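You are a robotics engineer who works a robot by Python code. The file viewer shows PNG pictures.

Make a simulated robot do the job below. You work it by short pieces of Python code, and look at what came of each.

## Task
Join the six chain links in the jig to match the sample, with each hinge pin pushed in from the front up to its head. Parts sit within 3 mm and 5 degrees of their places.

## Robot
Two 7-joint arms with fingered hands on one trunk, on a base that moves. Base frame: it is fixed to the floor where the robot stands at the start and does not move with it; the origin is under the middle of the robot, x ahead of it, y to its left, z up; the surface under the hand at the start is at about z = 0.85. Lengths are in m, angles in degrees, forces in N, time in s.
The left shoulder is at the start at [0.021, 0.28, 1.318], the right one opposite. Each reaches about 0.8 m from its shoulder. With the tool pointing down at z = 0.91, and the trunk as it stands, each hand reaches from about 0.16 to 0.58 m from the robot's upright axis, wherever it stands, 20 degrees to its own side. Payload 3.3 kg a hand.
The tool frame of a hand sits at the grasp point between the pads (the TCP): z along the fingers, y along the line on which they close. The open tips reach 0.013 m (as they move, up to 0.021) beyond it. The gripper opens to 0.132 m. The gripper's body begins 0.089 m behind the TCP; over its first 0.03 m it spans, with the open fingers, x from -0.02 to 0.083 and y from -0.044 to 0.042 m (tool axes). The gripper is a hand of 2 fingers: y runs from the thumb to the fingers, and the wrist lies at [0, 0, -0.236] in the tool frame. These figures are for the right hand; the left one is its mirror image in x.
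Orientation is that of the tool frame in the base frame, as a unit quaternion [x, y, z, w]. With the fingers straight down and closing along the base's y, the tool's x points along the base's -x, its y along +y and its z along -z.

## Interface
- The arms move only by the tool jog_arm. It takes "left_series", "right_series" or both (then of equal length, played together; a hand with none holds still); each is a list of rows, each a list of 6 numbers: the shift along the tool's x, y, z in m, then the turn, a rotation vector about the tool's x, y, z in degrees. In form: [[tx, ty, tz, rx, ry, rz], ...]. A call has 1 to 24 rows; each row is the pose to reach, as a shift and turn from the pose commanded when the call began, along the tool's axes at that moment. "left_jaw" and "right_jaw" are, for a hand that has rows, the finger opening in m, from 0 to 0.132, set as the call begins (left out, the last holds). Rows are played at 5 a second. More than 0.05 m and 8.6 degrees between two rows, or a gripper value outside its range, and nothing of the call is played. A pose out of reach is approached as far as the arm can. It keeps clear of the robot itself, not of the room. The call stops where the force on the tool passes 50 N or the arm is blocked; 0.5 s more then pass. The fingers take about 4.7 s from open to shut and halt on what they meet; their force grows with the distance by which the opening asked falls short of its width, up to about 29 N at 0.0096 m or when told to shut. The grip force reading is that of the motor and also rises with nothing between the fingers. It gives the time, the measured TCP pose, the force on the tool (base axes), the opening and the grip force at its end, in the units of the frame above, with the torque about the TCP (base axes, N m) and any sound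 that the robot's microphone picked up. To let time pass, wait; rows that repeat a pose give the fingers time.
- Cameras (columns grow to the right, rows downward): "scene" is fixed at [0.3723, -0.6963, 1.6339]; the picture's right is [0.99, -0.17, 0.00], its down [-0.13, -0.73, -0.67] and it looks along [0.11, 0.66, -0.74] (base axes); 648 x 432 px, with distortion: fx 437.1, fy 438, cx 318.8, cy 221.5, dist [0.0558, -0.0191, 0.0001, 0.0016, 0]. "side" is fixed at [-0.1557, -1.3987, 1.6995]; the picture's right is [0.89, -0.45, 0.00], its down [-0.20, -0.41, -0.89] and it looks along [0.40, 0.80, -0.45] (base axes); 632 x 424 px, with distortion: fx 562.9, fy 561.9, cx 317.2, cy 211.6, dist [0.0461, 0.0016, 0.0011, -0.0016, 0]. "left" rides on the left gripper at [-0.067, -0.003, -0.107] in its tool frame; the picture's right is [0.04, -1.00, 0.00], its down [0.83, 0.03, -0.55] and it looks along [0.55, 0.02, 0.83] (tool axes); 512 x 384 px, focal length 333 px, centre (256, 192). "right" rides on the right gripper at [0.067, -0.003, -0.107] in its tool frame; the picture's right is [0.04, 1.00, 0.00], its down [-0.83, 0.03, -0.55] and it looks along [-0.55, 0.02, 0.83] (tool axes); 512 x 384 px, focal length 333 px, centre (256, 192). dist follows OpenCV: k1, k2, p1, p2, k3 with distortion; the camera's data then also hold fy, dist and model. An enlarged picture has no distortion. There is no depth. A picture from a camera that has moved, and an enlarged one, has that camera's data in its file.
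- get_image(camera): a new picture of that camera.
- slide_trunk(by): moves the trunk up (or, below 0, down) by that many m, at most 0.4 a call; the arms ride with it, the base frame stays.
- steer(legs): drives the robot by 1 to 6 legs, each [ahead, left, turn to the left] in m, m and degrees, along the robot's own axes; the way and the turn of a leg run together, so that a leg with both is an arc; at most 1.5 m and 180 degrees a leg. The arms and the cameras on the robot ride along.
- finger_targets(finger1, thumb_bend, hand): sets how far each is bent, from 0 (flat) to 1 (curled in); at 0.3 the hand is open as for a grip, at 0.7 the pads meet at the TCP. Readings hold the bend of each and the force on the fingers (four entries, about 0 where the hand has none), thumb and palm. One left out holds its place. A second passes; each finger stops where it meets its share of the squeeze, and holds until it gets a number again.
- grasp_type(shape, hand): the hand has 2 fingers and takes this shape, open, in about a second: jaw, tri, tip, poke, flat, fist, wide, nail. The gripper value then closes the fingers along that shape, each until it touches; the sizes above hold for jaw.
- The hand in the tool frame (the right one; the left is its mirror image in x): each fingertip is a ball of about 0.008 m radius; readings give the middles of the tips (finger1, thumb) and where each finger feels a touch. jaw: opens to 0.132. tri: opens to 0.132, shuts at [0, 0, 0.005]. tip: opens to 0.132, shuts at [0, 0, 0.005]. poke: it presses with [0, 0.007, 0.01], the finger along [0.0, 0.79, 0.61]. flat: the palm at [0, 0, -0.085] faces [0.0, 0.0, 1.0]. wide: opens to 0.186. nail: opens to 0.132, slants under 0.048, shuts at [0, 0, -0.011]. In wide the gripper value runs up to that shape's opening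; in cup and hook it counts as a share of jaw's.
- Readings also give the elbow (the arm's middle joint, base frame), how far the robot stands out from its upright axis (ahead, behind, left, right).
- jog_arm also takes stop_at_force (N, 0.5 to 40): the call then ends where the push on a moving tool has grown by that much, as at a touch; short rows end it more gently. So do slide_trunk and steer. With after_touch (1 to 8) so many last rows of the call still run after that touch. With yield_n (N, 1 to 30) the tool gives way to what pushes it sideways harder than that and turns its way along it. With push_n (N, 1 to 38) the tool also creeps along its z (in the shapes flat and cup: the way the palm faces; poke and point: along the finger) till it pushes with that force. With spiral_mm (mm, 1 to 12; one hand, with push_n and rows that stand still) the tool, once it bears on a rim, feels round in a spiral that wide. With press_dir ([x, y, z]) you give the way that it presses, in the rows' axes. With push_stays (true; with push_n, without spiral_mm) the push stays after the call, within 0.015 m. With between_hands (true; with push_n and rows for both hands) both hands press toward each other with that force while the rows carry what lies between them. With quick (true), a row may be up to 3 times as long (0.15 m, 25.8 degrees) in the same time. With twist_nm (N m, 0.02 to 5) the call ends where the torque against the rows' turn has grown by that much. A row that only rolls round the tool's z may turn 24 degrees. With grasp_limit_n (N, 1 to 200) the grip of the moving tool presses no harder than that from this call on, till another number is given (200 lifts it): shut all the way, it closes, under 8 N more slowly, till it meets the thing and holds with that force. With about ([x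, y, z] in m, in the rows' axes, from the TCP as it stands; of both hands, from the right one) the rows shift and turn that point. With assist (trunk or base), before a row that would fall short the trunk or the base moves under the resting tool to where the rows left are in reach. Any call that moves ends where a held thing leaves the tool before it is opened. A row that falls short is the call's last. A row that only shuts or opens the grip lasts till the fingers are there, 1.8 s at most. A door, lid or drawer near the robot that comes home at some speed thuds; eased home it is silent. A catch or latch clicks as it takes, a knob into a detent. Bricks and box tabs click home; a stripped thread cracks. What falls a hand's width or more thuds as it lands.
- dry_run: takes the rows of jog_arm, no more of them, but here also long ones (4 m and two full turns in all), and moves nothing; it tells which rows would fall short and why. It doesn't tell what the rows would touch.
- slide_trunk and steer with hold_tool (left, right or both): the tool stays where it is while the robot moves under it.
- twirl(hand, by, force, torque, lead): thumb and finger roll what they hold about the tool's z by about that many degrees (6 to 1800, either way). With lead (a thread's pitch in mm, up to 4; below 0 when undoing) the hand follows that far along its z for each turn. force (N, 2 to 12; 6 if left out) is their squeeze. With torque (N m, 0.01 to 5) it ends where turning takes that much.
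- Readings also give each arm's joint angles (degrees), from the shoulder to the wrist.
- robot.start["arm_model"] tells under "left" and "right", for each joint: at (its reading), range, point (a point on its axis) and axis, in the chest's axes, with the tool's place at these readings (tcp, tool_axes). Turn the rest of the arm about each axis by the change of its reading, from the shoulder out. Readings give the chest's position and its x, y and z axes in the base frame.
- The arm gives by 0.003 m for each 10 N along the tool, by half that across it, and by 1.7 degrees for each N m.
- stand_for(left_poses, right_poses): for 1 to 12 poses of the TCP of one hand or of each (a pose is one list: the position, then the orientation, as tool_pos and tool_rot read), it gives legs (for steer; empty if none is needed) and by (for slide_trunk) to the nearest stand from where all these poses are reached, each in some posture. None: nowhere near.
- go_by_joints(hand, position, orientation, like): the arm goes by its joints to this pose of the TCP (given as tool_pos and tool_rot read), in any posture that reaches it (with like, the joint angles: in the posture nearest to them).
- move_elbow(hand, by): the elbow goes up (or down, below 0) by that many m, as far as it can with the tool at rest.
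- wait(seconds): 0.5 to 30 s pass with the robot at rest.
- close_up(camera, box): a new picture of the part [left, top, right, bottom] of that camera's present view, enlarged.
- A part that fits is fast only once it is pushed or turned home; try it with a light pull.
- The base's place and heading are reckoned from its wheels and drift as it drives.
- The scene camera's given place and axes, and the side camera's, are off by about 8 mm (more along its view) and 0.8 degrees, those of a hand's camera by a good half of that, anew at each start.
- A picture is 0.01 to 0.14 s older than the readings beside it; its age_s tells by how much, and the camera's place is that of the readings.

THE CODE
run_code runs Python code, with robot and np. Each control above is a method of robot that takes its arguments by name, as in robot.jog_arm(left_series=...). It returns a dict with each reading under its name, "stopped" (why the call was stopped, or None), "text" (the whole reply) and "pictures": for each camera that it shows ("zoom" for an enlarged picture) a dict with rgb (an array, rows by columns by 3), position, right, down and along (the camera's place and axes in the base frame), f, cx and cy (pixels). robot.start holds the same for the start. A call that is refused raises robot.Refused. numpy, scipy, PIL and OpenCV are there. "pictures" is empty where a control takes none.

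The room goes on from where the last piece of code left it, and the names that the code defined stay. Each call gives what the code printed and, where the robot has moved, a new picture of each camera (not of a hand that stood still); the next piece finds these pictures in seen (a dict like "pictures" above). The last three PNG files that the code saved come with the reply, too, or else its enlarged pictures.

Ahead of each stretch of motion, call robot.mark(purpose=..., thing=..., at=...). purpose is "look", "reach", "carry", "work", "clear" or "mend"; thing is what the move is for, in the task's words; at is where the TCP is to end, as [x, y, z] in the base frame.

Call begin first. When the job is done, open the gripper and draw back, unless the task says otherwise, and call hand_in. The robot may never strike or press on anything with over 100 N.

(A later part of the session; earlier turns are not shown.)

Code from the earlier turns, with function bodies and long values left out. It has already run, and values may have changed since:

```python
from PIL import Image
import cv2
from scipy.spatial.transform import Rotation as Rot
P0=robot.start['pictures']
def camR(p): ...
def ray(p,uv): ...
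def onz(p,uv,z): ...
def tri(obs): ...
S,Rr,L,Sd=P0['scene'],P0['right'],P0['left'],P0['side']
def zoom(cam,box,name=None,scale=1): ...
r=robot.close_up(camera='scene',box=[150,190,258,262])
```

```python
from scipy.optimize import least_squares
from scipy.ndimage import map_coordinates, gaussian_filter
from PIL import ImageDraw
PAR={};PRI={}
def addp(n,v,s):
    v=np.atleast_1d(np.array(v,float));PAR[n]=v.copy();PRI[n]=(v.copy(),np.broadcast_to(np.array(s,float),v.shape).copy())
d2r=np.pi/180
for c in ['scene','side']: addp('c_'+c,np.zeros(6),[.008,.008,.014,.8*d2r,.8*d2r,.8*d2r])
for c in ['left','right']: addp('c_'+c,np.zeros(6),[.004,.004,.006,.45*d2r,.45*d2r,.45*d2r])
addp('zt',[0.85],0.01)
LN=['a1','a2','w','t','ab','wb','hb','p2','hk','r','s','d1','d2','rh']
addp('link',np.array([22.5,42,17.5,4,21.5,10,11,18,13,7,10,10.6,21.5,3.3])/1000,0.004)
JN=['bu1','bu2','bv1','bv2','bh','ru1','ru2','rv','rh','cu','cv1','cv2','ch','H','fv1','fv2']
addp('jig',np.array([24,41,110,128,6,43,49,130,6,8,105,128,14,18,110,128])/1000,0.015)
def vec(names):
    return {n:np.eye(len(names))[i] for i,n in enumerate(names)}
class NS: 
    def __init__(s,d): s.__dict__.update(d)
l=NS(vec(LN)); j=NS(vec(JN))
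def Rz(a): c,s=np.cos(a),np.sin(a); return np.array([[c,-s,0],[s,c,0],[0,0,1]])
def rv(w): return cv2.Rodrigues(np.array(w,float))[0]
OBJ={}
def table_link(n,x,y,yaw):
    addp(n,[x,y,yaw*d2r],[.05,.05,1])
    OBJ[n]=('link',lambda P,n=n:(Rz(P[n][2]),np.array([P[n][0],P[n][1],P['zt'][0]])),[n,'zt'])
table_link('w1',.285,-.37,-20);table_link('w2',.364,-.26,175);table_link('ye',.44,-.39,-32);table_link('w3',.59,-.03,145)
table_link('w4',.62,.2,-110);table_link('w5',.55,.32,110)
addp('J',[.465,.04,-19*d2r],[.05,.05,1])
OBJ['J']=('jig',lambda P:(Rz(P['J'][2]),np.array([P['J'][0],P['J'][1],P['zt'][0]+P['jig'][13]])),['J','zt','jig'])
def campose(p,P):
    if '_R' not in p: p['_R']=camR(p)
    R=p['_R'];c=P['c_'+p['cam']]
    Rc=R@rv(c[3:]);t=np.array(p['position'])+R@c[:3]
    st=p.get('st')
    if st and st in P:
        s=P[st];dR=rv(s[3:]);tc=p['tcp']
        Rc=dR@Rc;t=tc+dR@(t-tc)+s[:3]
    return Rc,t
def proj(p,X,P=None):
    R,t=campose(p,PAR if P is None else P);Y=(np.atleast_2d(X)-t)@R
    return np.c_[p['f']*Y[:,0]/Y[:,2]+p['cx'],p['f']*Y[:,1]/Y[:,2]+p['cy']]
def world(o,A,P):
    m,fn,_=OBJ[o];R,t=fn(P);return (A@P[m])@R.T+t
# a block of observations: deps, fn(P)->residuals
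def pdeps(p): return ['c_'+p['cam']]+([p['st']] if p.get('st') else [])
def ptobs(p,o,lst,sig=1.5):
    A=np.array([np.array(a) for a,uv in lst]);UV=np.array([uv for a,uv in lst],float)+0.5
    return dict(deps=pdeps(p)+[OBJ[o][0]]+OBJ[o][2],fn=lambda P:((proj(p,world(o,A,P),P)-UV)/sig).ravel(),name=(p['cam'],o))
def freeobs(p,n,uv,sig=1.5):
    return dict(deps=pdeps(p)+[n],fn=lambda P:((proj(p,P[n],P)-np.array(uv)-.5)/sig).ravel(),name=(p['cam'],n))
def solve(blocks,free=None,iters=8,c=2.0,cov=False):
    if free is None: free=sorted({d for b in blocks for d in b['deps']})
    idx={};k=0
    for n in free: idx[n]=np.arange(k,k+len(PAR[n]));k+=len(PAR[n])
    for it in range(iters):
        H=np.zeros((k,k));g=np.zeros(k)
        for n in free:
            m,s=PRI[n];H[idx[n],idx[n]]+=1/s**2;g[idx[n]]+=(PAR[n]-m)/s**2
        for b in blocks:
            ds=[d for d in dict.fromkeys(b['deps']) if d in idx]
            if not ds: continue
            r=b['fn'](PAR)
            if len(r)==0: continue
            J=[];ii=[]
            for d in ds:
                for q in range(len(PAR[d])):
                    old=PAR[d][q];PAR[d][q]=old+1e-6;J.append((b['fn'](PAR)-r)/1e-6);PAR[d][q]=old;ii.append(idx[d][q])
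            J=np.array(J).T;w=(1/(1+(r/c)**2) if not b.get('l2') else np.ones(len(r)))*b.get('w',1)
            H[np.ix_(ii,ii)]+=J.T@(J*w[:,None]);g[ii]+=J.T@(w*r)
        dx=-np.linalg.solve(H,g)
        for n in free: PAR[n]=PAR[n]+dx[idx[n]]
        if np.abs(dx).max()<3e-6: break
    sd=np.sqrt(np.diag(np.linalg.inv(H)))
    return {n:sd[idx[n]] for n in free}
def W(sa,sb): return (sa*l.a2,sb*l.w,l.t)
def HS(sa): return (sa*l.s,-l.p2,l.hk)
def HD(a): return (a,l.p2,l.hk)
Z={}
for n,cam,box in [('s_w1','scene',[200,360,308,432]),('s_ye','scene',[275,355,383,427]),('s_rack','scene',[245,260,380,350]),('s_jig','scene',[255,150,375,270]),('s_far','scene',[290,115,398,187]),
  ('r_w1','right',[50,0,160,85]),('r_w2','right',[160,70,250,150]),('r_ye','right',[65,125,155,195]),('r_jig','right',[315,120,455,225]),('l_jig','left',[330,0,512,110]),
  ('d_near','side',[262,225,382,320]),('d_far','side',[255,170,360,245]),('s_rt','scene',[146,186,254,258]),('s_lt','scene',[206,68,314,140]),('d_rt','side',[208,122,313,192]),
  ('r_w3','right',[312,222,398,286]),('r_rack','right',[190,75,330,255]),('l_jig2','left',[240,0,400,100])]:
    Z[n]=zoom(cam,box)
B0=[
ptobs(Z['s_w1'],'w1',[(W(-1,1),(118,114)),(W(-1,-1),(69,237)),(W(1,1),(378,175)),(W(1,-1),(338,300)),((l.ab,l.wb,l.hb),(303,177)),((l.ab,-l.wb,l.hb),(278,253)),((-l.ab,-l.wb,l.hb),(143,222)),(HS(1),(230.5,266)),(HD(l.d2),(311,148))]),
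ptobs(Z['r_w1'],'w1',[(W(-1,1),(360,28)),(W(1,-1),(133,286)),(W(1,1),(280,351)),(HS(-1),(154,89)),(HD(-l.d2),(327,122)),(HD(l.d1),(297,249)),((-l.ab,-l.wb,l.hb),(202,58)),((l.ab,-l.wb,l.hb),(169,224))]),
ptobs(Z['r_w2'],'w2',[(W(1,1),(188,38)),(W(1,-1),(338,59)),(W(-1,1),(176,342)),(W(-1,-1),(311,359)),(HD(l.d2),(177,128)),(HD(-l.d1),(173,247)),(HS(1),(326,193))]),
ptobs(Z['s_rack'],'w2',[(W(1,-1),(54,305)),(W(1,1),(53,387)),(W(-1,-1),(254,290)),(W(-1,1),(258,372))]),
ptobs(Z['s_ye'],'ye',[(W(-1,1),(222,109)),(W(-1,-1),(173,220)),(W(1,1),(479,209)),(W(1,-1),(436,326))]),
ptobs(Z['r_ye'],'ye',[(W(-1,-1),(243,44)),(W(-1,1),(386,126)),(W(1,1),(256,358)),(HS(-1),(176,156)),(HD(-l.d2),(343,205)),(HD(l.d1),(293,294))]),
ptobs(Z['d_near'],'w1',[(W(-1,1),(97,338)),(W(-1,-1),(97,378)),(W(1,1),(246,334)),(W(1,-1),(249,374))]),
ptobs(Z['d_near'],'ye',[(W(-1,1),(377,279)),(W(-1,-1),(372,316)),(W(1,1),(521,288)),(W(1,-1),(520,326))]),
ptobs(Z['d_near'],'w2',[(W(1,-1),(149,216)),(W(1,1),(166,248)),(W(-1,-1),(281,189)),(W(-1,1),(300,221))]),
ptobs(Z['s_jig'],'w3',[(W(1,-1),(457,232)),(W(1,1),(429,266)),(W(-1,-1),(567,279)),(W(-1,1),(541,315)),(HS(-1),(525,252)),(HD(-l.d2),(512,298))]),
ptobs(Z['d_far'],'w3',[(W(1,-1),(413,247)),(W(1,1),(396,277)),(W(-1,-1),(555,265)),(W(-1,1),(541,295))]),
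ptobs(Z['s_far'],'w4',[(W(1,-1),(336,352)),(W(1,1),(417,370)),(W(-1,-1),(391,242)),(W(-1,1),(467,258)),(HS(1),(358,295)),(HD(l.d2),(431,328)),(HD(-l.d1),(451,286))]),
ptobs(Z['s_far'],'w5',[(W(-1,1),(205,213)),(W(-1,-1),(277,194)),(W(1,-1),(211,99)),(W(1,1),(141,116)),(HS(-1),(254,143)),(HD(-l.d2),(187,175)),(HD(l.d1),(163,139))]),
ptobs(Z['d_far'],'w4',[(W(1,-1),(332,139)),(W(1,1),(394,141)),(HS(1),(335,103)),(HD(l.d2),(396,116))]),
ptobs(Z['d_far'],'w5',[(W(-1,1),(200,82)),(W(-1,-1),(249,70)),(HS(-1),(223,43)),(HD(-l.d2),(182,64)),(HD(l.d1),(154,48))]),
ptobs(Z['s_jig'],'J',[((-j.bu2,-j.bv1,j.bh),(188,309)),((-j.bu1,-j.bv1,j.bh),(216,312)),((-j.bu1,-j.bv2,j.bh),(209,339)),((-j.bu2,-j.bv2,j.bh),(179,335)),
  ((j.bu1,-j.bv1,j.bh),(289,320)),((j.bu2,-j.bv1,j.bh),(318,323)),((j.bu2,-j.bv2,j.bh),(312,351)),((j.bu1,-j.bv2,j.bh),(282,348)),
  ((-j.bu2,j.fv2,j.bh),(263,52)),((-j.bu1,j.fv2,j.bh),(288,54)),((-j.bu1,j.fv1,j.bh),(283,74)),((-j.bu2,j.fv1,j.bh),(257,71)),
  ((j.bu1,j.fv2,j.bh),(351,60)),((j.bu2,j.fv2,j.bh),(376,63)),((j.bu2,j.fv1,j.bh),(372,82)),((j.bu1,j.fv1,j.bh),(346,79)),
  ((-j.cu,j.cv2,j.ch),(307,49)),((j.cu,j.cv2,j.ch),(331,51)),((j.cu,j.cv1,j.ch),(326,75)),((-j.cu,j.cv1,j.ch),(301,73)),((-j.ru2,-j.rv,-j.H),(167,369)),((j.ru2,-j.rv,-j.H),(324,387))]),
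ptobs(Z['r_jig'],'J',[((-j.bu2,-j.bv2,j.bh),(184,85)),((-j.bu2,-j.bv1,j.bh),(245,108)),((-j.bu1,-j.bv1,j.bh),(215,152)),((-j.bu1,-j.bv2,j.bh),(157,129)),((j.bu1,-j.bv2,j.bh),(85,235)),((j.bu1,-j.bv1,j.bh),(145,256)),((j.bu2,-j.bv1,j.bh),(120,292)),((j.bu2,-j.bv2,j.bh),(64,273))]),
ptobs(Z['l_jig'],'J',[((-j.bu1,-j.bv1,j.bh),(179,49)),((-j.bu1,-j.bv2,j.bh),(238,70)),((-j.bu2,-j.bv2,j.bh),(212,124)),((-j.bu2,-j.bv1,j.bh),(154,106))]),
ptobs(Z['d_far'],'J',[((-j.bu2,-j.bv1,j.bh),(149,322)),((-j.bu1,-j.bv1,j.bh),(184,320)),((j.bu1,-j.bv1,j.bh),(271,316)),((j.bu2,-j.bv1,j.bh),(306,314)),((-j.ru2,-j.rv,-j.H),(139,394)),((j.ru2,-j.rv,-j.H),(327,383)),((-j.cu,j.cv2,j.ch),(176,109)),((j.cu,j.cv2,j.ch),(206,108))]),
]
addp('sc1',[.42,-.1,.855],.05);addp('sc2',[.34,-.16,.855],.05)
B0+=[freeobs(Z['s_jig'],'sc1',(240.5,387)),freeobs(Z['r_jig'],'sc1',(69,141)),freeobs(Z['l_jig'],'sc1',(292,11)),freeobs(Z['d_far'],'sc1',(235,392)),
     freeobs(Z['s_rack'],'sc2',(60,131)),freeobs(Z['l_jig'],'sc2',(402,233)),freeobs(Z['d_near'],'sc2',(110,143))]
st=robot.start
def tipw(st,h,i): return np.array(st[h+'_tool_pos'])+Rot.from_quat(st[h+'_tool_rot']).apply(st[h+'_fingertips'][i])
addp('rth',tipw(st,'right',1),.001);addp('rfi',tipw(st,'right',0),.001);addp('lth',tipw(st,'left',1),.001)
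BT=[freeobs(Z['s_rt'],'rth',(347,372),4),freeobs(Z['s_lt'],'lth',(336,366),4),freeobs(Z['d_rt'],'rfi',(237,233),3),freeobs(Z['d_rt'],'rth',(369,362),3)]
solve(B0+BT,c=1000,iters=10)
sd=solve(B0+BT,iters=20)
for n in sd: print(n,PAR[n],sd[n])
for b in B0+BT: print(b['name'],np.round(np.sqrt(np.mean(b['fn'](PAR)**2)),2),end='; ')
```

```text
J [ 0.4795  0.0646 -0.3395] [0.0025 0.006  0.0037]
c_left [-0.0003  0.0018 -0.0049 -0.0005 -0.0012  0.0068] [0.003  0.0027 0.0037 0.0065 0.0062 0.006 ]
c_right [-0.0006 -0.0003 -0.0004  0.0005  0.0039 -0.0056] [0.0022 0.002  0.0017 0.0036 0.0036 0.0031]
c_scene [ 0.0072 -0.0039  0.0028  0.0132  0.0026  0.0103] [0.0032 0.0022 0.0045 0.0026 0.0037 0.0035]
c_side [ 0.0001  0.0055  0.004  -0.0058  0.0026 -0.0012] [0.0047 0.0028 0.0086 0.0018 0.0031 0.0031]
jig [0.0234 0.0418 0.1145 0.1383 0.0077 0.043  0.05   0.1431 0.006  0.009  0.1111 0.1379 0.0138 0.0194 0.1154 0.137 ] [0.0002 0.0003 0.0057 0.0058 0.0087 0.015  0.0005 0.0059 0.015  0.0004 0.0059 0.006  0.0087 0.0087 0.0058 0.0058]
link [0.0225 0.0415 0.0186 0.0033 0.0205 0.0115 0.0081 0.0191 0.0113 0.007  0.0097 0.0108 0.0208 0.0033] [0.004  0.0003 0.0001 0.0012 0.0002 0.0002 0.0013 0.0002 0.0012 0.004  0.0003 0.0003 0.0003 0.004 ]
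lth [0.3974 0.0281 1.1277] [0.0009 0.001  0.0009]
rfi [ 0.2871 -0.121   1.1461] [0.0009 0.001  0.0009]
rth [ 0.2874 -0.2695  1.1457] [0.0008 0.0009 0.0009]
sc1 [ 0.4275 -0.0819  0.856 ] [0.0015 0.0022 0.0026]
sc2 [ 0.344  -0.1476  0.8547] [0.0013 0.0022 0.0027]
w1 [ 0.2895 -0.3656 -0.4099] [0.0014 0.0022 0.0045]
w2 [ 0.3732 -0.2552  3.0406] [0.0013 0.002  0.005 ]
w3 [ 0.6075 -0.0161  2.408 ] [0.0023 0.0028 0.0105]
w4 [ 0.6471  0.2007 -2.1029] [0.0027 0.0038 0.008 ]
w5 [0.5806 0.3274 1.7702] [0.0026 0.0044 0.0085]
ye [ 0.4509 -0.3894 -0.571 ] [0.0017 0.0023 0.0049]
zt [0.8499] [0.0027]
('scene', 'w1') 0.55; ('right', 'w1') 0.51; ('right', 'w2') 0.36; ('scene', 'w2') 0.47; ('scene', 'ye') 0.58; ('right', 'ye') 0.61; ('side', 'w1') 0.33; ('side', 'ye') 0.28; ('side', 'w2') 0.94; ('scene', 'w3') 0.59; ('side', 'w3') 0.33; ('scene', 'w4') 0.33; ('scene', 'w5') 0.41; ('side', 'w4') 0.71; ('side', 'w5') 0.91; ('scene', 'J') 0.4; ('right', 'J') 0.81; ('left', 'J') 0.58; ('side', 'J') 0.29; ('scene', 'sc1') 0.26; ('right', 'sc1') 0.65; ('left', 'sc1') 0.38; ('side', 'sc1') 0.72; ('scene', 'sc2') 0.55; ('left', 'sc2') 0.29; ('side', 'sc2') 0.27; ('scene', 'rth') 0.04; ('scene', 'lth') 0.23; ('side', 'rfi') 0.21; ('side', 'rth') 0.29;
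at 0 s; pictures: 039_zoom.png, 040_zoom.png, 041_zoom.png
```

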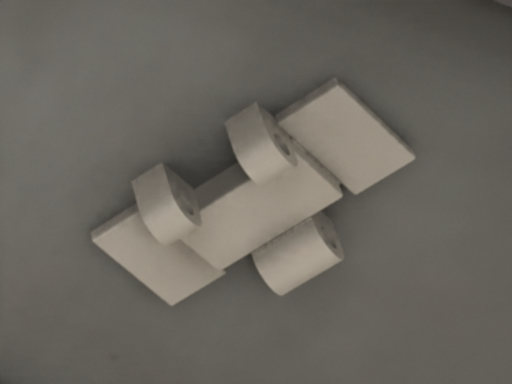

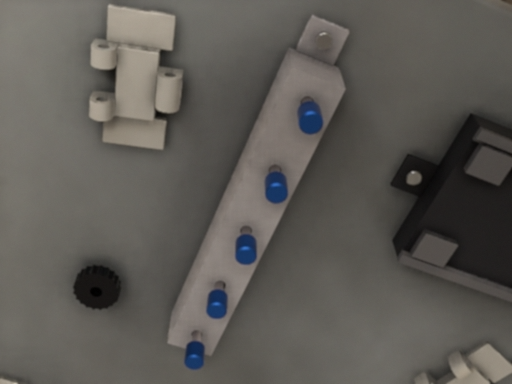

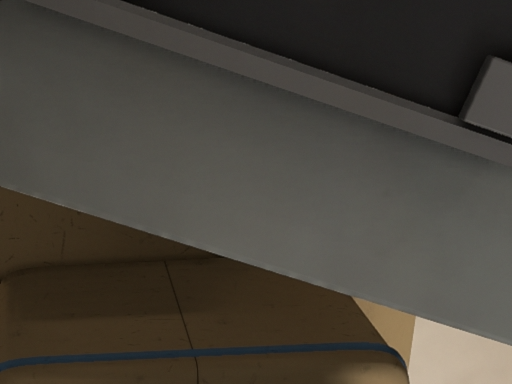

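```python
PN=['R','hl','r','sl']   # pin: head radius, head length, shaft radius, shaft length; axis = local x, origin under the head, tip at +x
addp('pin',np.array([6.5,16,3,41])/1000,0.004); pn=NS(vec(PN))
def box(x0,x1,y0,y1,z0,z1,skip=()): return dict(k='box',lim=[(x0,x1),(y0,y1),(z0,z1)],skip=skip)
def cyl(x0,x1,y,z,r,arc=(0,360),solid=True,sil=True,ends=(0,1)): return dict(k='cyl',x=(x0,x1),y=y,z=z,r=r,arc=arc,solid=solid,sil=sil,ends=ends)
o=0*l.t
def knuckle(a0,a1,b): return [box(a0,a1,b-l.r,b+l.r,o,l.hk,skip=('top',)),cyl(a0,a1,b,l.hk,l.r,arc=(0,180)),cyl(a0,a1,b,l.hk,l.rh,solid=False,sil=False)]
MOD={'link':[box(l.a1,l.a2,-l.w,l.w,o,l.t),box(-l.a2,-l.a1,-l.w,l.w,o,l.t),box(-l.ab,l.ab,-l.wb,l.wb,o,l.hb)]+knuckle(-l.s,l.s,-l.p2)+knuckle(l.d1,l.d2,l.p2)+knuckle(-l.d2,-l.d1,l.p2)}
oj=0*j.H
MOD['jig']=[box(-j.ru2,j.ru2,-j.rv,j.rv,-j.H,oj),box(j.ru1,j.ru2,-j.rv,j.rv,oj,j.rh),box(-j.ru2,-j.ru1,-j.rv,j.rv,oj,j.rh),
  box(j.bu1,j.bu2,-j.bv2,-j.bv1,oj,j.bh),box(-j.bu2,-j.bu1,-j.bv2,-j.bv1,oj,j.bh),box(j.bu1,j.bu2,j.bv1,j.fv2,oj,j.bh),box(-j.bu2,-j.bu1,j.bv1,j.fv2,oj,j.bh),box(-j.cu,j.cu,j.cv1,j.cv2,oj,j.ch)]
op=0*pn.R
MOD['pin']=[cyl(-pn.hl,op,op,op,pn.R),cyl(op,pn.sl,op,op,pn.r,ends=())]
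def hit(m,D,X,C):
    # are the local points X hidden from local camera C by model m
    V=C-X;V/=np.linalg.norm(V,axis=1)[:,None];V[np.abs(V)<1e-9]=1e-9;h=np.zeros(len(X),bool);e=0.00008
    for q in MOD[m]:
        if q['k']=='box':
            lo=np.array([a@D for a,b in q['lim']])+e;hi=np.array([b@D for a,b in q['lim']])-e
            t0=(lo-X)/V;t1=(hi-X)/V;tn=np.minimum(t0,t1).max(1);tf=np.maximum(t0,t1).min(1);h|=(tf>np.maximum(tn,0))
        elif q['solid']:
            y=X[:,1]-q['y']@D;z=X[:,2]-q['z']@D;r=q['r']@D-e
            a=V[:,1]**2+V[:,2]**2;b=y*V[:,1]+z*V[:,2];c=y*y+z*z-r*r;dd=b*b-a*c;ok=dd>0;sq=np.sqrt(np.maximum(dd,0))
            t0=(q['x'][0]@D+e-X[:,0])/V[:,0];t1=(q['x'][1]@D-e-X[:,0])/V[:,0]
            tn=np.maximum((-b-sq)/a,np.minimum(t0,t1));tf=np.minimum((-b+sq)/a,np.maximum(t0,t1));h|=ok&(tf>np.maximum(tn,0))
    return h
def samples(m,D,C,step):
    A=[];T=[];G=[]
    for qi,q in enumerate(MOD[m]):
        if q['k']=='box':
            for ax in range(3):
                o1,o2=[a for a in range(3) if a!=ax];Ln=(q['lim'][ax][1]-q['lim'][ax][0])@D;n=max(1,min(60,int(Ln/step)))
                for i1 in (0,1):
                    for i2 in (0,1):
                        if ax!=2 and i2==1 and 'top' in q['skip']: continue
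                        for s in (np.arange(n)+.5)/n:
                            if min(s,1-s)*Ln<0.0008: continue
                            a=[0,0,0];a[ax]=q['lim'][ax][0]*(1-s)+q['lim'][ax][1]*s;a[o1]=q['lim'][o1][i1];a[o2]=q['lim'][o2][i2]
                            A.append(a);T.append(np.eye(3)[ax]);G.append((qi,ax*4+i1*2+i2))
        else:
            r=q['r']@D;a0,a1=q['arc'];n=max(8,int((a1-a0)*d2r*r/step*1.3))
            for e in q['ends']:
                for th in (a0+(a1-a0)*(np.arange(n)+.5)/n)*d2r:
                    A.append([q['x'][e],q['y']+q['r']*np.cos(th),q['z']+q['r']*np.sin(th)]);T.append([0,-np.sin(th),np.cos(th)]);G.append((qi,e))
            if q['sil']:
                y=C[1]-q['y']@D;z=C[2]-q['z']@D;d=np.hypot(y,z)
                if d>r*1.01:
                    Ln=(q['x'][1]-q['x'][0])@D;n=max(2,int(Ln/step))
                    for sg in (-1,1):
                        th=(np.arctan2(z,y)+sg*np.arccos(r/d))%(2*np.pi)
                        if a0*d2r<=th<=a1*d2r:
                            for s in (np.arange(n)+.5)/n:
                                A.append([q['x'][0]*(1-s)+q['x'][1]*s,q['y']+q['r']*np.cos(th),q['z']+q['r']*np.sin(th)]);T.append([1,0,0]);G.append((qi,3+sg))
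    return np.array(A),np.array(T,float),np.array(G)
def visible(p,ob,others=(),steppx=6):
    m,fn,_=OBJ[ob];R,t=fn(PAR);Rc,C=campose(p,PAR);Cl=(C-t)@R
    step=max(0.0008,steppx*np.linalg.norm(Cl)/p['f'])
    A,T,G=samples(m,PAR[m],Cl,step);X=(A@PAR[m])@R.T+t;T=T@R.T
    uv=proj(p,X);tt=proj(p,X+T*1e-4)-uv;tl=np.linalg.norm(tt,axis=1);N=np.c_[-tt[:,1],tt[:,0]]/tl[:,None]
    Hh,Ww=np.asarray(p['rgb']).shape[:2];dep=(X-C)@Rc[:,2]
    ok=(uv[:,0]>4)&(uv[:,0]<Ww-4)&(uv[:,1]>4)&(uv[:,1]<Hh-4)&(dep>0.02)&(tl>0.2*1e-4*p['f']/dep)
    for o2 in dict.fromkeys([ob]+list(others)):
        m2,f2,_=OBJ[o2];R2,t2=f2(PAR);ok&=~hit(m2,PAR[m2],(X-t2)@R2,(C-t2)@R2)
    for c,r in p.get('balls',[]):
        V=X-C;Ln=np.linalg.norm(V,axis=1);V=V/Ln[:,None];s=np.clip(V@(c-C),0,Ln);ok&=np.linalg.norm(C+V*s[:,None]-c,axis=1)>r
    return A[ok],uv[ok],N[ok],G[ok],X[ok]
def edgeobs(p,ob,others=(),rng=5,sig=0.7,thr=2.0,keep=None,w=0.25):
    A,uv,N,G,X=visible(p,ob,others)
    if keep is not None and len(A):
        k=keep(X,G,A@PAR[OBJ[ob][0]]);A,uv,N,G,X=A[k],uv[k],N[k],G[k],X[k]
    if len(A)<4: return None
    if '_g' not in p: p['_g']=[gaussian_filter(np.asarray(p['rgb'])[:,:,c].astype(float),0.8) for c in range(3)]
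    s=np.arange(-rng-1,rng+1.01,0.5);Q=uv[:,None,:]+N[:,None,:]*s[None,:,None]-0.5
    I=np.array([map_coordinates(g,[Q[...,1],Q[...,0]],order=1,mode='nearest') for g in p['_g']])
    g=np.sqrt(((I[:,:,2:]-I[:,:,:-2])**2).mean(0));s=s[1:-1]
    pk=(g[:,1:-1]>=g[:,2:])&(g[:,1:-1]>=g[:,:-2]);sc=np.where(pk,g[:,1:-1]*np.exp(-0.5*(s[1:-1]/(rng*0.7))**2),0)
    i=sc.argmax(1)+1;ar=np.arange(len(i));gm=g[ar,i];ok=(sc.max(1)>0)&(gm>thr)
    den=g[ar,i-1]-2*gm+g[ar,i+1];off=s[i]+0.5*np.clip(0.5*(g[ar,i-1]-g[ar,i+1])/np.where(np.abs(den)<1e-9,-1,den),-.5,.5)
    M=(uv+N*off[:,None])[ok];A=A[ok];N=N[ok];sg=sig*np.sqrt(1+(4/gm[ok])**2)
    if len(A)<4: return None
    return dict(deps=pdeps(p)+[OBJ[ob][0]]+OBJ[ob][2],fn=lambda P,O=OBJ[ob]:((proj(p,(lambda Rt:(A@P[O[0]])@Rt[0].T+Rt[1])(O[1](P)),P)-M)*N).sum(1)/sg,name=(p['cam'],ob),M=M,w=w,p=p,G=G[ok],sg=sg)
def draw(p,obs,name,scale=2,others=None,pts=()):
    im=Image.fromarray(np.asarray(p['rgb']).astype(np.uint8));im=im.resize((im.width*scale,im.height*scale),Image.BICUBIC);d=ImageDraw.Draw(im)
    for ob in obs:
        A,uv,N,G,X=visible(p,ob,obs if others is None else others)
        for (u,v),n in zip(uv*scale-.5,N): d.line([u-n[1]*2,v+n[0]*2,u+n[1]*2,v-n[0]*2],fill=(255,0,0))
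    for X in pts:
        u,v=proj(p,X)[0]*scale-.5;d.ellipse([u-3,v-3,u+3,v+3],outline=(0,255,0))
    if name: im.save(name)
    return im
def rms(b): r=b['fn'](PAR);return round(float(np.median(np.abs(r))*1.48),2)
def rayc(p,uv):
    R,t=campose(p,PAR);d=R@np.array([(uv[0]+.5-p['cx'])/p['f'],(uv[1]+.5-p['cy'])/p['f'],1]);return t,d/np.linalg.norm(d)
def tric(obs):
    A=np.zeros((3,3));b=np.zeros(3);rs=[]
    for p,uv in obs:
        o,d=rayc(p,uv);M=np.eye(3)-np.outer(d,d);A+=M;b+=M@o;rs.append((o,M))
    X=np.linalg.solve(A,b); return X,[round(float(np.linalg.norm(M@(X-o)))*1000,1) for o,M in rs]
def onzc(p,uv,z):
    o,d=rayc(p,uv); return o+d*(z-o[2])/d[2]
RDOWN=np.array([[0,0,1],[0,1,0],[-1,0,0]],float)
for i,(a,b,c) in enumerate(zip([(109,74),(213,87),(318,101),(424,117),(534,129)],[(310,117),(276,187),(245.5,249),(217,303),(194,354)],[(150,73),(222,68),(294,64),(365,61),(436,55)])):
    X,e=tric([(Z['s_rack'],a),(Z['r_rack'],b),(Z['d_near'],c)]);print(X,e)
    n='p%d'%i;addp(n,list(X-[0,0,.008])+[0,0],[.01,.01,.01,.02,.02])
    OBJ[n]=('pin',lambda P,n=n:(rv([P[n][3],P[n][4],0])@RDOWN,P[n][:3]),[n])
print('rack top',tric([(Z['s_rack'],(73,134)),(Z['r_rack'],(288,49)),(Z['d_near'],(128,115))]),tric([(Z['s_rack'],(565,194)),(Z['d_near'],(464,95))]))
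pairs=[('s_w1','w1'),('r_w1','w1'),('d_near','w1'),('s_rack','w2'),('r_w2','w2'),('d_near','w2'),('s_ye','ye'),('r_ye','ye'),('d_near','ye'),('s_jig','w3'),('r_w3','w3'),('d_far','w3'),('s_far','w4'),('d_far','w4'),('s_far','w5'),('d_far','w5'),('s_jig','J'),('s_far','J'),('d_far','J'),('r_jig','J'),('l_jig','J'),('l_jig2','J')]
Z['r_jig']['balls']=[(tipw(st,'right',0)+[0,0,h],.011) for h in (0,.01,.02,.03)]
BE=[b for b in [edgeobs(Z[a],b,rng=5) for a,b in pairs] if b]
solve(B0+BT+BE)
for rg in (4,3):
    BE=[b for b in [edgeobs(Z[a],b,rng=rg) for a,b in pairs] if b]
    sd=solve(B0+BT+BE)
for n in sd: print(n,PAR[n],sd[n])
print(dict(zip(LN,np.round(PAR['link']*1000,2).tolist())));print(dict(zip(JN,np.round(PAR['jig']*1000,2).tolist())))
print([(b['name'],len(b['M']),rms(b)) for b in BE])
draw(Z['r_w2'],['w2'],'a.png');draw(Z['s_far'],['w4','w5','J'],'b.png');draw(Z['d_far'],['J','w3'],'c.png')
```

```text
[ 0.3691 -0.157   0.9043] [0.3, 0.4, 0.3]
[ 0.4116 -0.1721  0.9048] [0.2, 0.5, 0.4]
[ 0.4541 -0.1874  0.9048] [0.4, 0.5, 0.4]
[ 0.4961 -0.2033  0.9043] [0.3, 0.3, 0.4]
[ 0.5395 -0.2174  0.9045] [0.2, 0.1, 0.2]
rack top (array([ 0.3465, -0.1695,  0.8834]), [3.7, 5.8, 2.9]) (array([ 0.5492, -0.2371,  0.883 ]), [0.2, 0.2])
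J [ 0.4787  0.0638 -0.339 ] [0.0015 0.0023 0.0032]
c_left [-0.0012  0.0024 -0.0052 -0.0013  0.0024  0.0092] [0.0027 0.0023 0.0023 0.0058 0.0053 0.0041]
c_right [-0.0001 -0.0023  0.0004 -0.0028  0.002  -0.0061] [0.0016 0.001  0.0014 0.0006 0.0018 0.0026]
c_scene [ 0.0078 -0.0027  0.0041  0.0142  0.0018  0.0106] [0.0021 0.0011 0.0042 0.0005 0.0022 0.0024]
c_side [-0.0003  0.0033  0.0042 -0.0069  0.0027 -0.0018] [0.0043 0.0012 0.0081 0.0004 0.0028 0.0016]
jig [0.0231 0.0421 0.1148 0.1381 0.0055 0.042  0.0502 0.143  0.0023 0.009  0.1111 0.1383 0.0111 0.0219 0.1154 0.1379] [0.0001 0.0003 0.0007 0.0008 0.0001 0.0002 0.0003 0.0008 0.0002 0.0001 0.0007 0.0009 0.0003 0.0002 0.0011 0.0008]
link [0.0217 0.0414 0.0187 0.0033 0.0209 0.0115 0.0082 0.0191 0.0111 0.0069 0.0101 0.0104 0.0211 0.0033] [0.0001 0.0002 0.0001 0.0001 0.0001 0.0001 0.0001 0.0001 0.0001 0.     0.0001 0.0001 0.0001 0.    ]
lth [0.3974 0.028  1.1276] [0.0009 0.001  0.0009]
rfi [ 0.2871 -0.1209  1.1463] [0.0009 0.001  0.0009]
rth [ 0.2876 -0.2696  1.1457] [0.0008 0.0009 0.0009]
sc1 [ 0.4269 -0.0829  0.8568] [0.0012 0.0019 0.0024]
sc2 [ 0.3436 -0.1485  0.856 ] [0.001  0.0018 0.0025]
w1 [ 0.2893 -0.3653 -0.4127] [0.0011 0.0019 0.0032]
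w2 [ 0.3729 -0.2553  3.0399] [0.001  0.0017 0.0033]
w3 [ 0.6066 -0.0165  2.3973] [0.002  0.0022 0.0034]
w4 [ 0.6462  0.1997 -2.1105] [0.0024 0.0031 0.004 ]
w5 [0.5797 0.3264 1.77  ] [0.0023 0.0036 0.0041]
ye [ 0.4505 -0.3894 -0.5738] [0.0014 0.002  0.0032]
zt [0.8506] [0.0023]
{'a1': 21.72, 'a2': 41.45, 'w': 18.67, 't': 3.26, 'ab': 20.88, 'wb': 11.49, 'hb': 8.23, 'p2': 19.07, 'hk': 11.12, 'r': 6.87, 's': 10.07, 'd1': 10.44, 'd2': 21.08, 'rh': 3.32}
{'bu1': 23.09, 'bu2': 42.07, 'bv1': 114.76, 'bv2': 138.1, 'bh': 5.45, 'ru1': 42.0, 'ru2': 50.25, 'rv': 142.97, 'rh': 2.29, 'cu': 8.99, 'cv1': 111.09, 'cv2': 138.32, 'ch': 11.13, 'H': 21.86, 'fv1': 115.35, 'fv2': 137.88}
[(('scene', 'w1'), 429, 0.77), (('right', 'w1'), 426, 0.74), (('side', 'w1'), 266, 0.54), (('scene', 'w2'), 325, 0.69), (('right', 'w2'), 524, 0.7), (('side', 'w2'), 211, 0.61), (('scene', 'ye'), 451, 0.82), (('right', 'ye'), 505, 0.84), (('side', 'ye'), 261, 0.56), (('scene', 'w3'), 201, 0.81), (('right', 'w3'), 408, 0.5), (('side', 'w3'), 221, 0.81), (('scene', 'w4'), 260, 0.37), (('side', 'w4'), 191, 0.57), (('scene', 'w5'), 240, 0.44), (('side', 'w5'), 184, 0.47), (('scene', 'J'), 646, 0.68), (('scene', 'J'), 294, 0.68), (('side', 'J'), 710, 0.73), (('right', 'J'), 360, 0.99), (('left', 'J'), 115, 0.46), (('left', 'J'), 112, 0.43)]
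at 0 s; pictures: a.png, b.png, c.png
```

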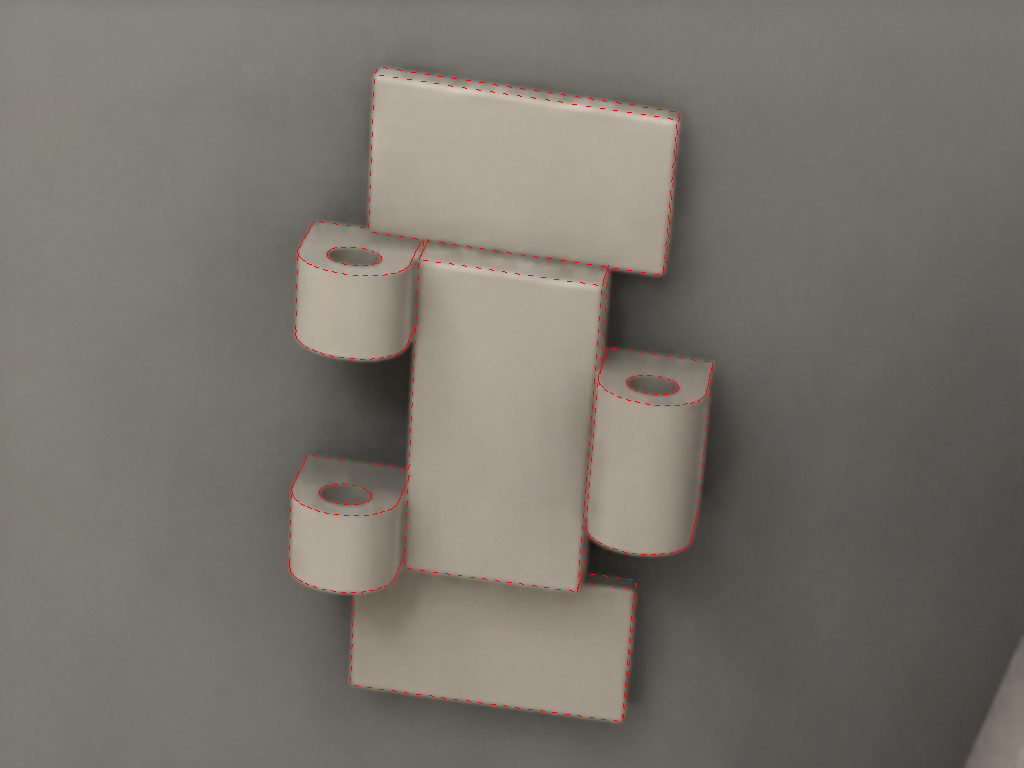

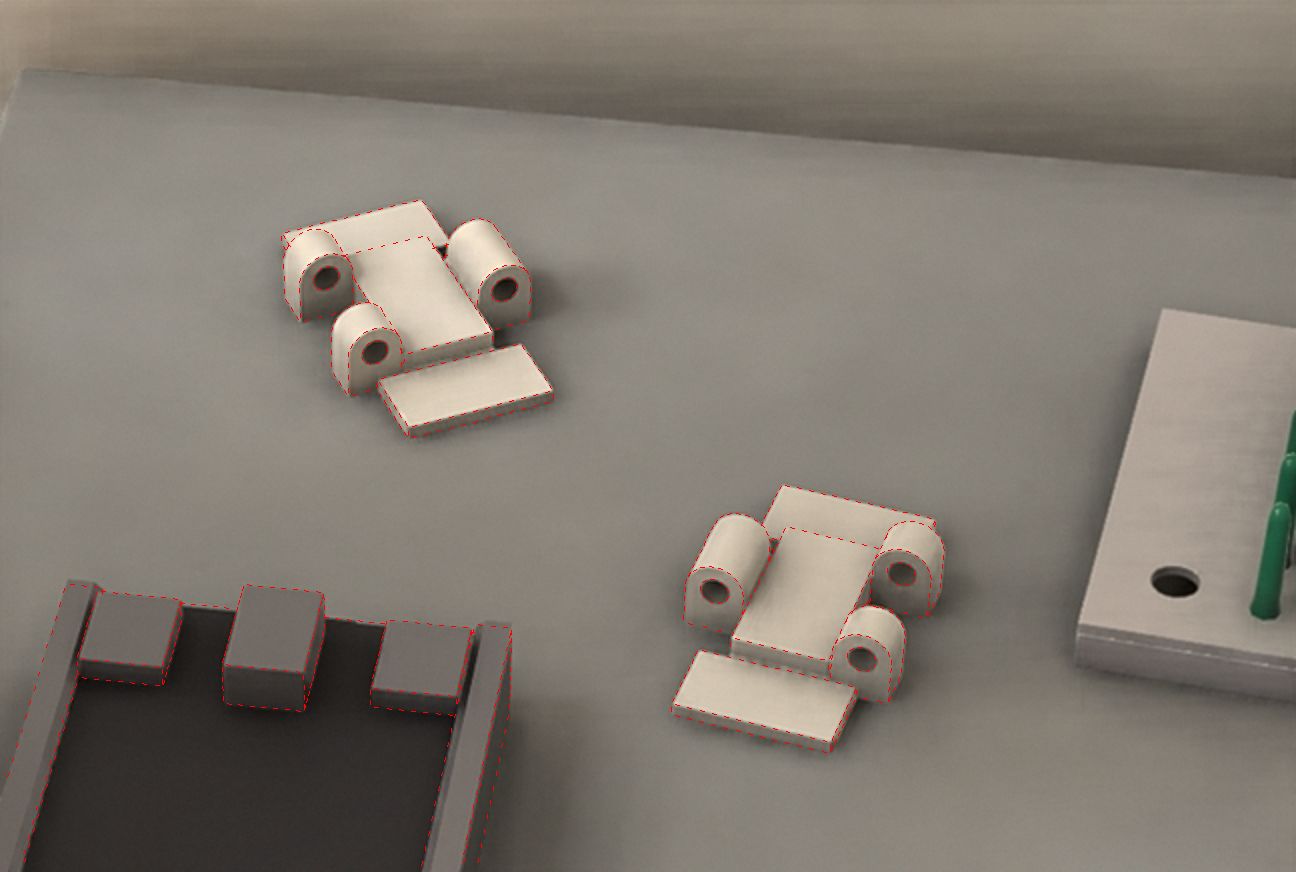

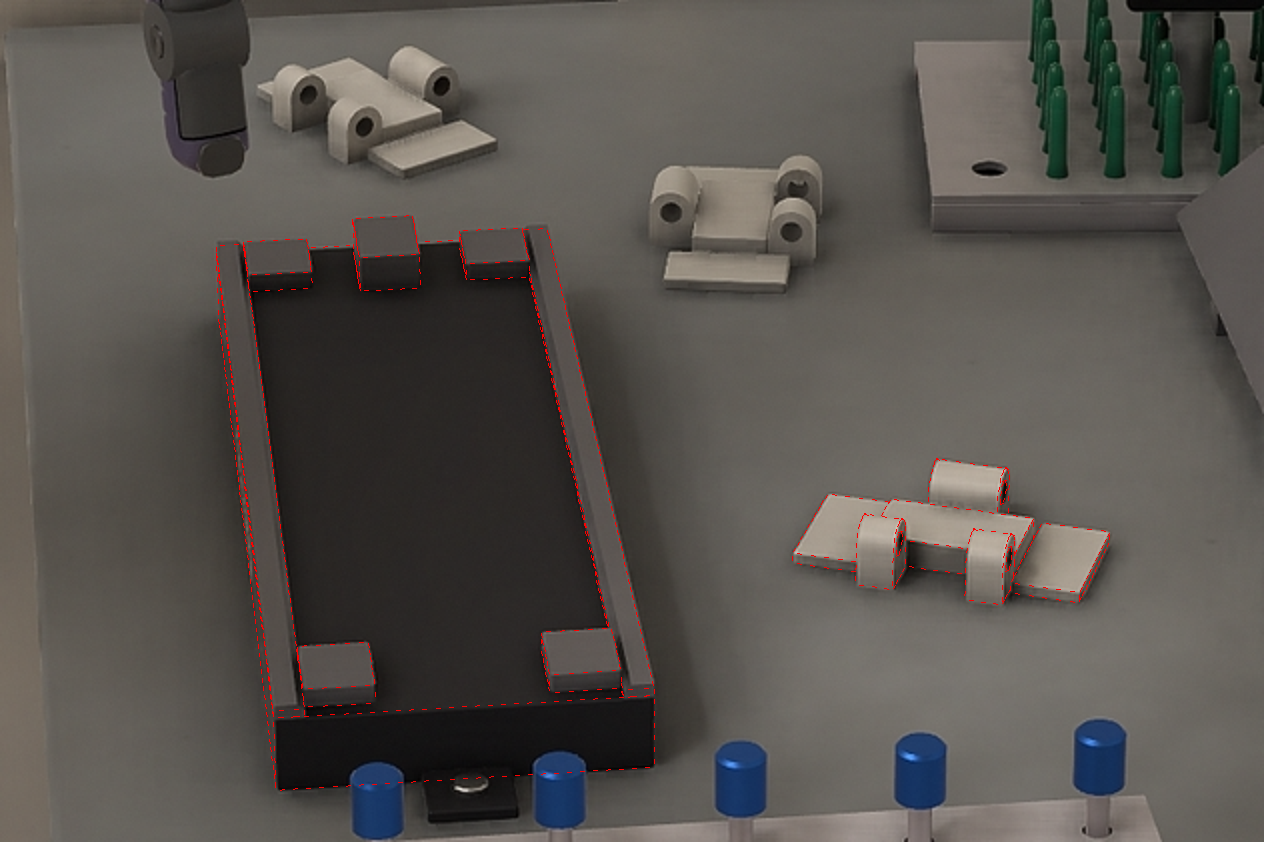

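```python
import time
AM=robot.start['arm_model']
def fk(h,q,jac=False):
    m=AM[h];R=np.eye(3);t=np.zeros(3);pts=[];axs=[]
    for i in range(7):
        a=np.array(m['axis'][i]);a=a/np.linalg.norm(a);p=np.array(m['point'][i])
        pts.append(R@p+t);axs.append(R@a)
        Ri=rv(a*(q[i]-m['at'][i])*d2r);t=t+R@(p-Ri@p);R=R@Ri
    return R@np.array(m['tcp'])+t,R@np.array(m['tool_axes']).T,np.array(pts),np.array(axs)
def logR(R): return cv2.Rodrigues(np.ascontiguousarray(R))[0].ravel()
def ik(h,p,R,q0,margin=3,n=60):
    rg=np.array(AM[h]['range']);lo=rg[:,0]+margin;hi=rg[:,1]-margin;lo[3]=20;q=np.clip(np.array(q0,float),lo,hi)
    for it in range(n):
        x,Rr_,pts,axs=fk(h,q);e=np.r_[p-x,0.2*logR(R@Rr_.T)]
        if np.linalg.norm(e)<3e-4: break
        J=np.r_[np.cross(axs,x-pts).T,0.2*axs.T];fr=np.ones(7,bool)
        for k in range(3):
            Jf=J*fr;dq=Jf.T@np.linalg.solve(Jf@Jf.T+2e-4*np.eye(6),e)/d2r
            b=((q<=lo)&(dq<0))|((q>=hi)&(dq>0))
            if not b.any(): break
            fr&=~b
        dq*=min(1,20/max(1e-9,np.abs(dq).max()));q=np.clip(q+dq,lo,hi)
    return q,np.linalg.norm(e),pts
CH=np.array(st['chest axes']).T
for h in ('left','right'):
    x,R,_,_=fk(h,st[h+'_joint angles']);print(CH@x+st['chest position'],st[h+'_tool_pos'])
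def pose(o): return OBJ[o][1](PAR)
def graspR(h,side,tilt=0):
    # tool axes in the link frame; camera on side*b; tilt>0 leans the wrist toward +b
    x=np.array([0,side*(1 if h=='right' else -1),0.]);z=np.array([0,0,-1.]);return rv([-tilt*d2r,0,0])@np.c_[x,np.cross(z,x),z]
def gpose(Rt,h,side,tilt=0,up=0,zb=0.0125,tipz=0.012):
    R,t=Rt;G=R@graspR(h,side,tilt);return t+R@np.array([0,.01905,zb+up])-G[:,2]*tipz,G
def slot(k):
    R,t=pose('J');return R,t+R@np.array([0,.09525-.0381*k,0])
def P7(p,R): return [float(a) for a in list(p)+list(Rot.from_matrix(R).as_quat())]
Lp=[P7(*gpose(pose('w5'),'left',1)),P7(*gpose(pose('w4'),'left',-1)),P7(*gpose(pose('w3'),'left',1)),P7(*gpose(slot(0),'left',1)),P7(*gpose(slot(1),'left',-1)),P7(*gpose(slot(2),'left',1))]
Rp=[P7(*gpose(pose(n),'right',-1,-20)) for n in ('ye','w1','w2')]+[P7(*gpose(slot(k),'right',-1,-20)) for k in (3,4,5)]
t0=time.time()
print(robot.stand_for(left_poses=Lp));print(robot.stand_for(right_poses=Rp));print(robot.stand_for(left_poses=Lp,right_poses=Rp),time.time()-t0)
zf=zoom('right',[300,0,512,159],'a.png');zl=zoom('left',[150,30,450,384],'b.png');zs=zoom('side',[0,0,400,424],'c.png')
```

```text
[0.3942 0.1042 1.1341] [0.3975, 0.1029, 1.1333]
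[ 0.2849 -0.1929  1.1525] [0.2872, -0.1951, 1.1508]
{'stopped': None, 'text': 'legs: [[0.15, -0.075, 0.0], [0.0, 0.0, -15.0]]\nby: -0.1', 'legs': [[0.15, -0.075, 0.0], [0.0, 0.0, -15.0]], 'by': -0.1, 'pictures': {}}
{'stopped': None, 'text': 'legs: [[0.0, 0.0, 30.0]]\nby: 0.0', 'legs': [[0.0, 0.0, 30.0]], 'by': 0.0, 'pictures': {}}
{'stopped': None, 'text': 'legs: [[0.225, 0.075, 0.0], [0.0, 0.0, -30.0]]\nby: 0.0', 'legs': [[0.225, 0.075, 0.0], [0.0, 0.0, -30.0]], 'by': 0.0, 'pictures': {}} 1.0659856796264648
at 0 s; pictures: scene, side, a.png, b.png, c.png
```

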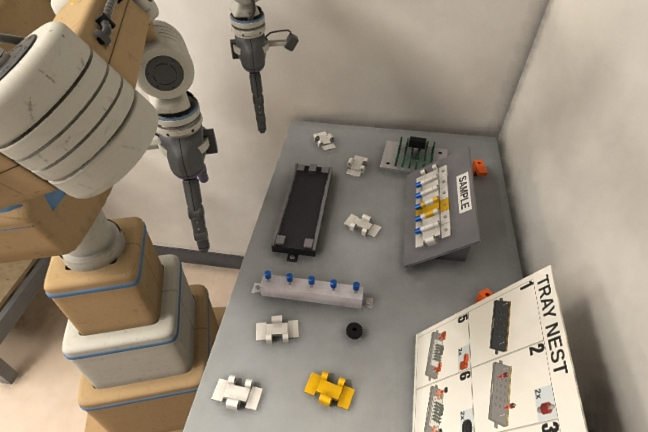

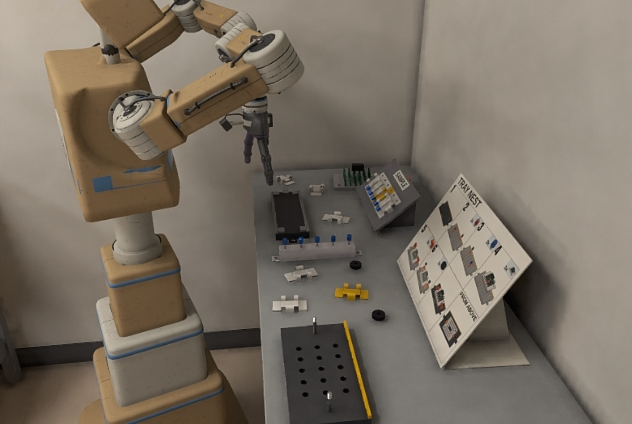

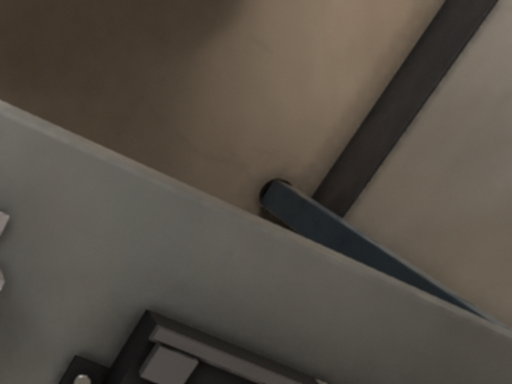

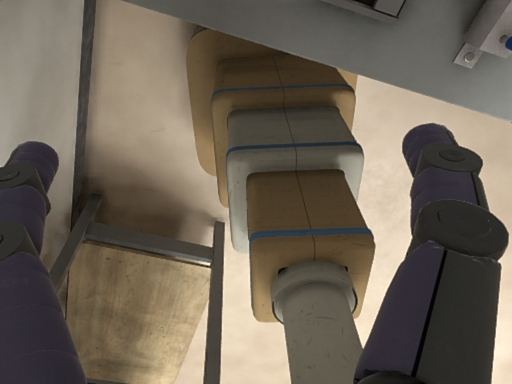

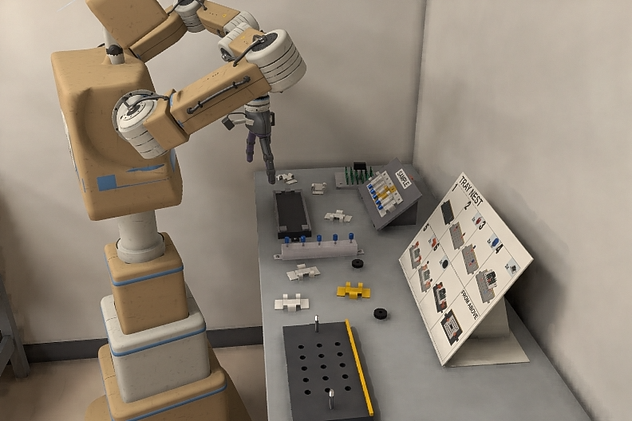

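```python
for k in P0: P0[k]['cam']=k
TY=PAR['J'][2];RT=Rz(TY)
def tuv(X): return (RT.T@X).round(3)
print('wall',tuv(onzc(L,(128,25),0)),tuv(onzc(L,(121,205),0)),tuv(onzc(zf,(312,196),0)),tuv(onzc(zf,(445,0),0)))
print('leg',tuv(onzc(zf,(272,195),0)),'shelf',tuv(onzc(L,(128,212),0)),tuv(onzc(L,(242,237),0)))
print('edge',tuv(onzc(zf,(0,108),.85)),tuv(onzc(zf,(500,330),.85)),tuv(onzc(Z['s_far'],(10,35),.85)))
print('chest corner',tric([(zs,(181,203)),(S,(97,222))]))
print('col',onzc(zs,(177,272),.72),onzc(zl,(372,240),.72),tric([(zs,(176,272)),(zl,(372,240))]),tric([(zs,(205,322)),(zl,(362,152))]),tric([(zs,(225,382)),(zl,(353,92))]))
Z['s_samp']=zoom('scene',[385,150,505,270]);Z['r_samp']=zoom('right',[250,275,410,384]);Z['d_samp']=zoom('side',[325,150,445,240],'a.png')
print('sample low corner',tuv(tric([(Z['s_samp'],(176,420)),(Z['r_samp'],(52,54))])[0]),'high',tuv(tric([(Z['s_samp'],(445,329)),(Sd,(420,195))])[0]),tuv(tric([(Z['s_samp'],(188,90)),(Sd,(355,189))])[0]))
print('board top',tuv(tric([(S,(551,266)),(Sd,(461,174))])[0]),'low',tuv(tric([(S,(416,335)),(Sd,(397,261))])[0]))
print('plate',tuv(tric([(Z['s_far'],(538,313)),(Z['d_far'],(466,98))])[0]))
for n in ['w1','w2','ye','w3','w4','w5','J','p0','p4']: print(n,tuv(pose(n)[1]))
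```

```text
wall [0.135 0.608 0.   ] [-0.636  0.576  0.   ] [0.351 0.611 0.   ] [0.07  0.609 0.   ]
leg [0.373 0.553 0.   ] shelf [-0.668  0.542  0.   ] [-0.667 -0.01   0.   ]
edge [ 0.32 -0.04  0.85] [0.319 0.262 0.85 ] [0.322 0.591 0.85 ]
chest corner (array([ 0.0964, -0.1228,  1.0707]), [8.1, 8.1])
col [0.1084 0.1031 0.72  ] [-0.0548 -0.1541  0.72  ] (array([ 0.0715, -0.0924,  0.8479]), [0.0, 0.0]) (array([ 0.1267, -0.1201,  0.6793]), [1.1, 1.1]) (array([ 0.1582, -0.1574,  0.4704]), [0.2, 0.2])
sample low corner [0.677 0.07  0.867] high [0.805 0.064 0.98 ] [0.677 0.38  0.859]
board top [ 0.862 -0.088  1.11 ] low [ 0.707 -0.089  0.856]
plate [0.604 0.395 0.863]
w1 [ 0.394 -0.248  0.851]
w2 [ 0.437 -0.117  0.851]
ye [ 0.554 -0.217  0.851]
w3 [0.578 0.186 0.851]
w4 [0.543 0.403 0.851]
w5 [0.438 0.501 0.851]
J [0.43  0.219 0.872]
p0 [ 0.4   -0.025  0.896]
p4 [ 0.581 -0.026  0.897]
at 0 s; pictures: a.png
```

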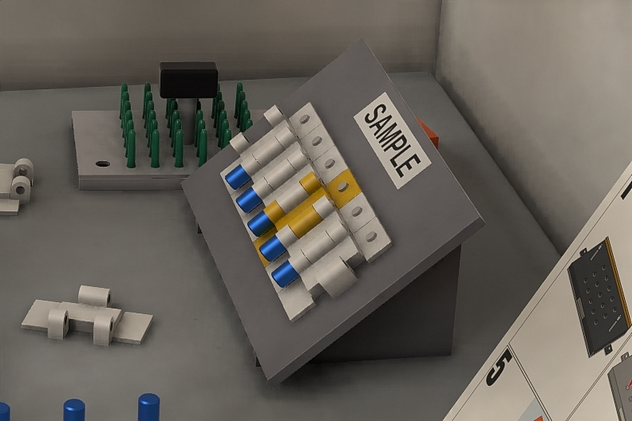

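```python
def chest_of(u,v,hd,dz):
    R=Rz(TY+hd*d2r);return R@CH,RT@np.array([u,v,0])+R@np.array([.005,0,1.316+dz])
SEED={'left':[[110,10,-90,80,-60,30,0],[80,30,-60,70,-30,50,-120],[80,30,-60,70,-30,50,120],[30,30,-20,80,0,0,0]],
      'right':[[110,10,-90,80,-60,30,0],[80,30,-60,70,-30,50,-120],[80,30,-60,70,-30,50,120],[30,30,-20,80,0,0,0]]}
def feas(h,pR,ch,margin=5):
    C,c=ch;p=C.T@(pR[0]-c);R=C.T@pR[1]
    w=p-R[:,2]*.236-np.array(AM[h]['point'][1])
    if np.linalg.norm(w)>0.56: return None
    for s in SEED[h]:
        q,e,pts=ik(h,p,R,s,margin,n=30)
        if e<1e-3: return q,tuv(C@pts[3]+c)
    return None
LP={'w5':gpose(pose('w5'),'left',1),'w4':gpose(pose('w4'),'left',-1),'w3':gpose(pose('w3'),'left',1),'k0':gpose(slot(0),'left',1),'k1':gpose(slot(1),'left',-1),'k2':gpose(slot(2),'left',1)}
RP={n:gpose(pose(n),'right',-1,-15) for n in ('ye','w1','w2')};RP.update({'k%d'%k:gpose(slot(k),'right',-1,-15) for k in (3,5)});RP['k3v']=gpose(slot(3),'right',-1,0)
t0=time.time()
for u in (.08,.11,.14):
  for v in (.04,.10,.16):
    for dz in (0,-.08,-.15):
        ch=chest_of(u,v,0,dz)
        print(u,v,dz,'L miss',[n for n in LP if feas('left',LP[n],ch) is None],'R miss',[n for n in RP if feas('right',RP[n],ch) is None])
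print(time.time()-t0)
```

```text
0.08 0.04 0 L miss [] R miss ['k3', 'k5', 'k3v']
0.08 0.04 -0.08 L miss [] R miss ['k3', 'k3v']
0.08 0.04 -0.15 L miss [] R miss ['w2', 'k3', 'k3v']
0.08 0.1 0 L miss [] R miss ['k3', 'k3v']
0.08 0.1 -0.08 L miss ['w3', 'k1'] R miss ['k3', 'k3v']
0.08 0.1 -0.15 L miss ['w3', 'k1'] R miss ['k3', 'k3v']
0.08 0.16 0 L miss ['w3'] R miss ['k3v']
0.08 0.16 -0.08 L miss ['w3', 'k1'] R miss ['k3v']
0.08 0.16 -0.15 L miss ['w3'] R miss ['k3v']
0.11 0.04 0 L miss [] R miss ['k3', 'k3v']
0.11 0.04 -0.08 L miss ['k1'] R miss ['w2', 'k3', 'k3v']
0.11 0.04 -0.15 L miss ['k1'] R miss ['w2', 'k3', 'k3v']
0.11 0.1 0 L miss ['k1'] R miss ['k3', 'k3v']
0.11 0.1 -0.08 L miss ['k1'] R miss ['w2', 'k3', 'k3v']
0.11 0.1 -0.15 L miss ['k1'] R miss ['w2', 'k3v']
0.11 0.16 0 L miss ['w3', 'k1'] R miss ['k3v']
0.11 0.16 -0.08 L miss ['w3'] R miss ['k3v']
0.11 0.16 -0.15 L miss ['w3'] R miss ['k3v']
0.14 0.04 0 L miss [] R miss ['w2', 'k3', 'k3v']
0.14 0.04 -0.08 L miss ['k1'] R miss ['w2', 'k3', 'k3v']
0.14 0.04 -0.15 L miss ['k1'] R miss ['w1', 'k3', 'k3v']
0.14 0.1 0 L miss ['k1'] R miss ['w2', 'k3v']
0.14 0.1 -0.08 L miss ['k1'] R miss ['w2', 'k3v']
0.14 0.1 -0.15 L miss [] R miss ['w2', 'k3v']
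0.14 0.16 0 L miss ['w3'] R miss ['k3v']
0.14 0.16 -0.08 L miss ['w3'] R miss ['w2', 'k3v']
0.14 0.16 -0.15 L miss ['w3'] R miss ['w2', 'k3v']
3.052567958831787
at 0 s; pictures: none, as the robot has not moved
```

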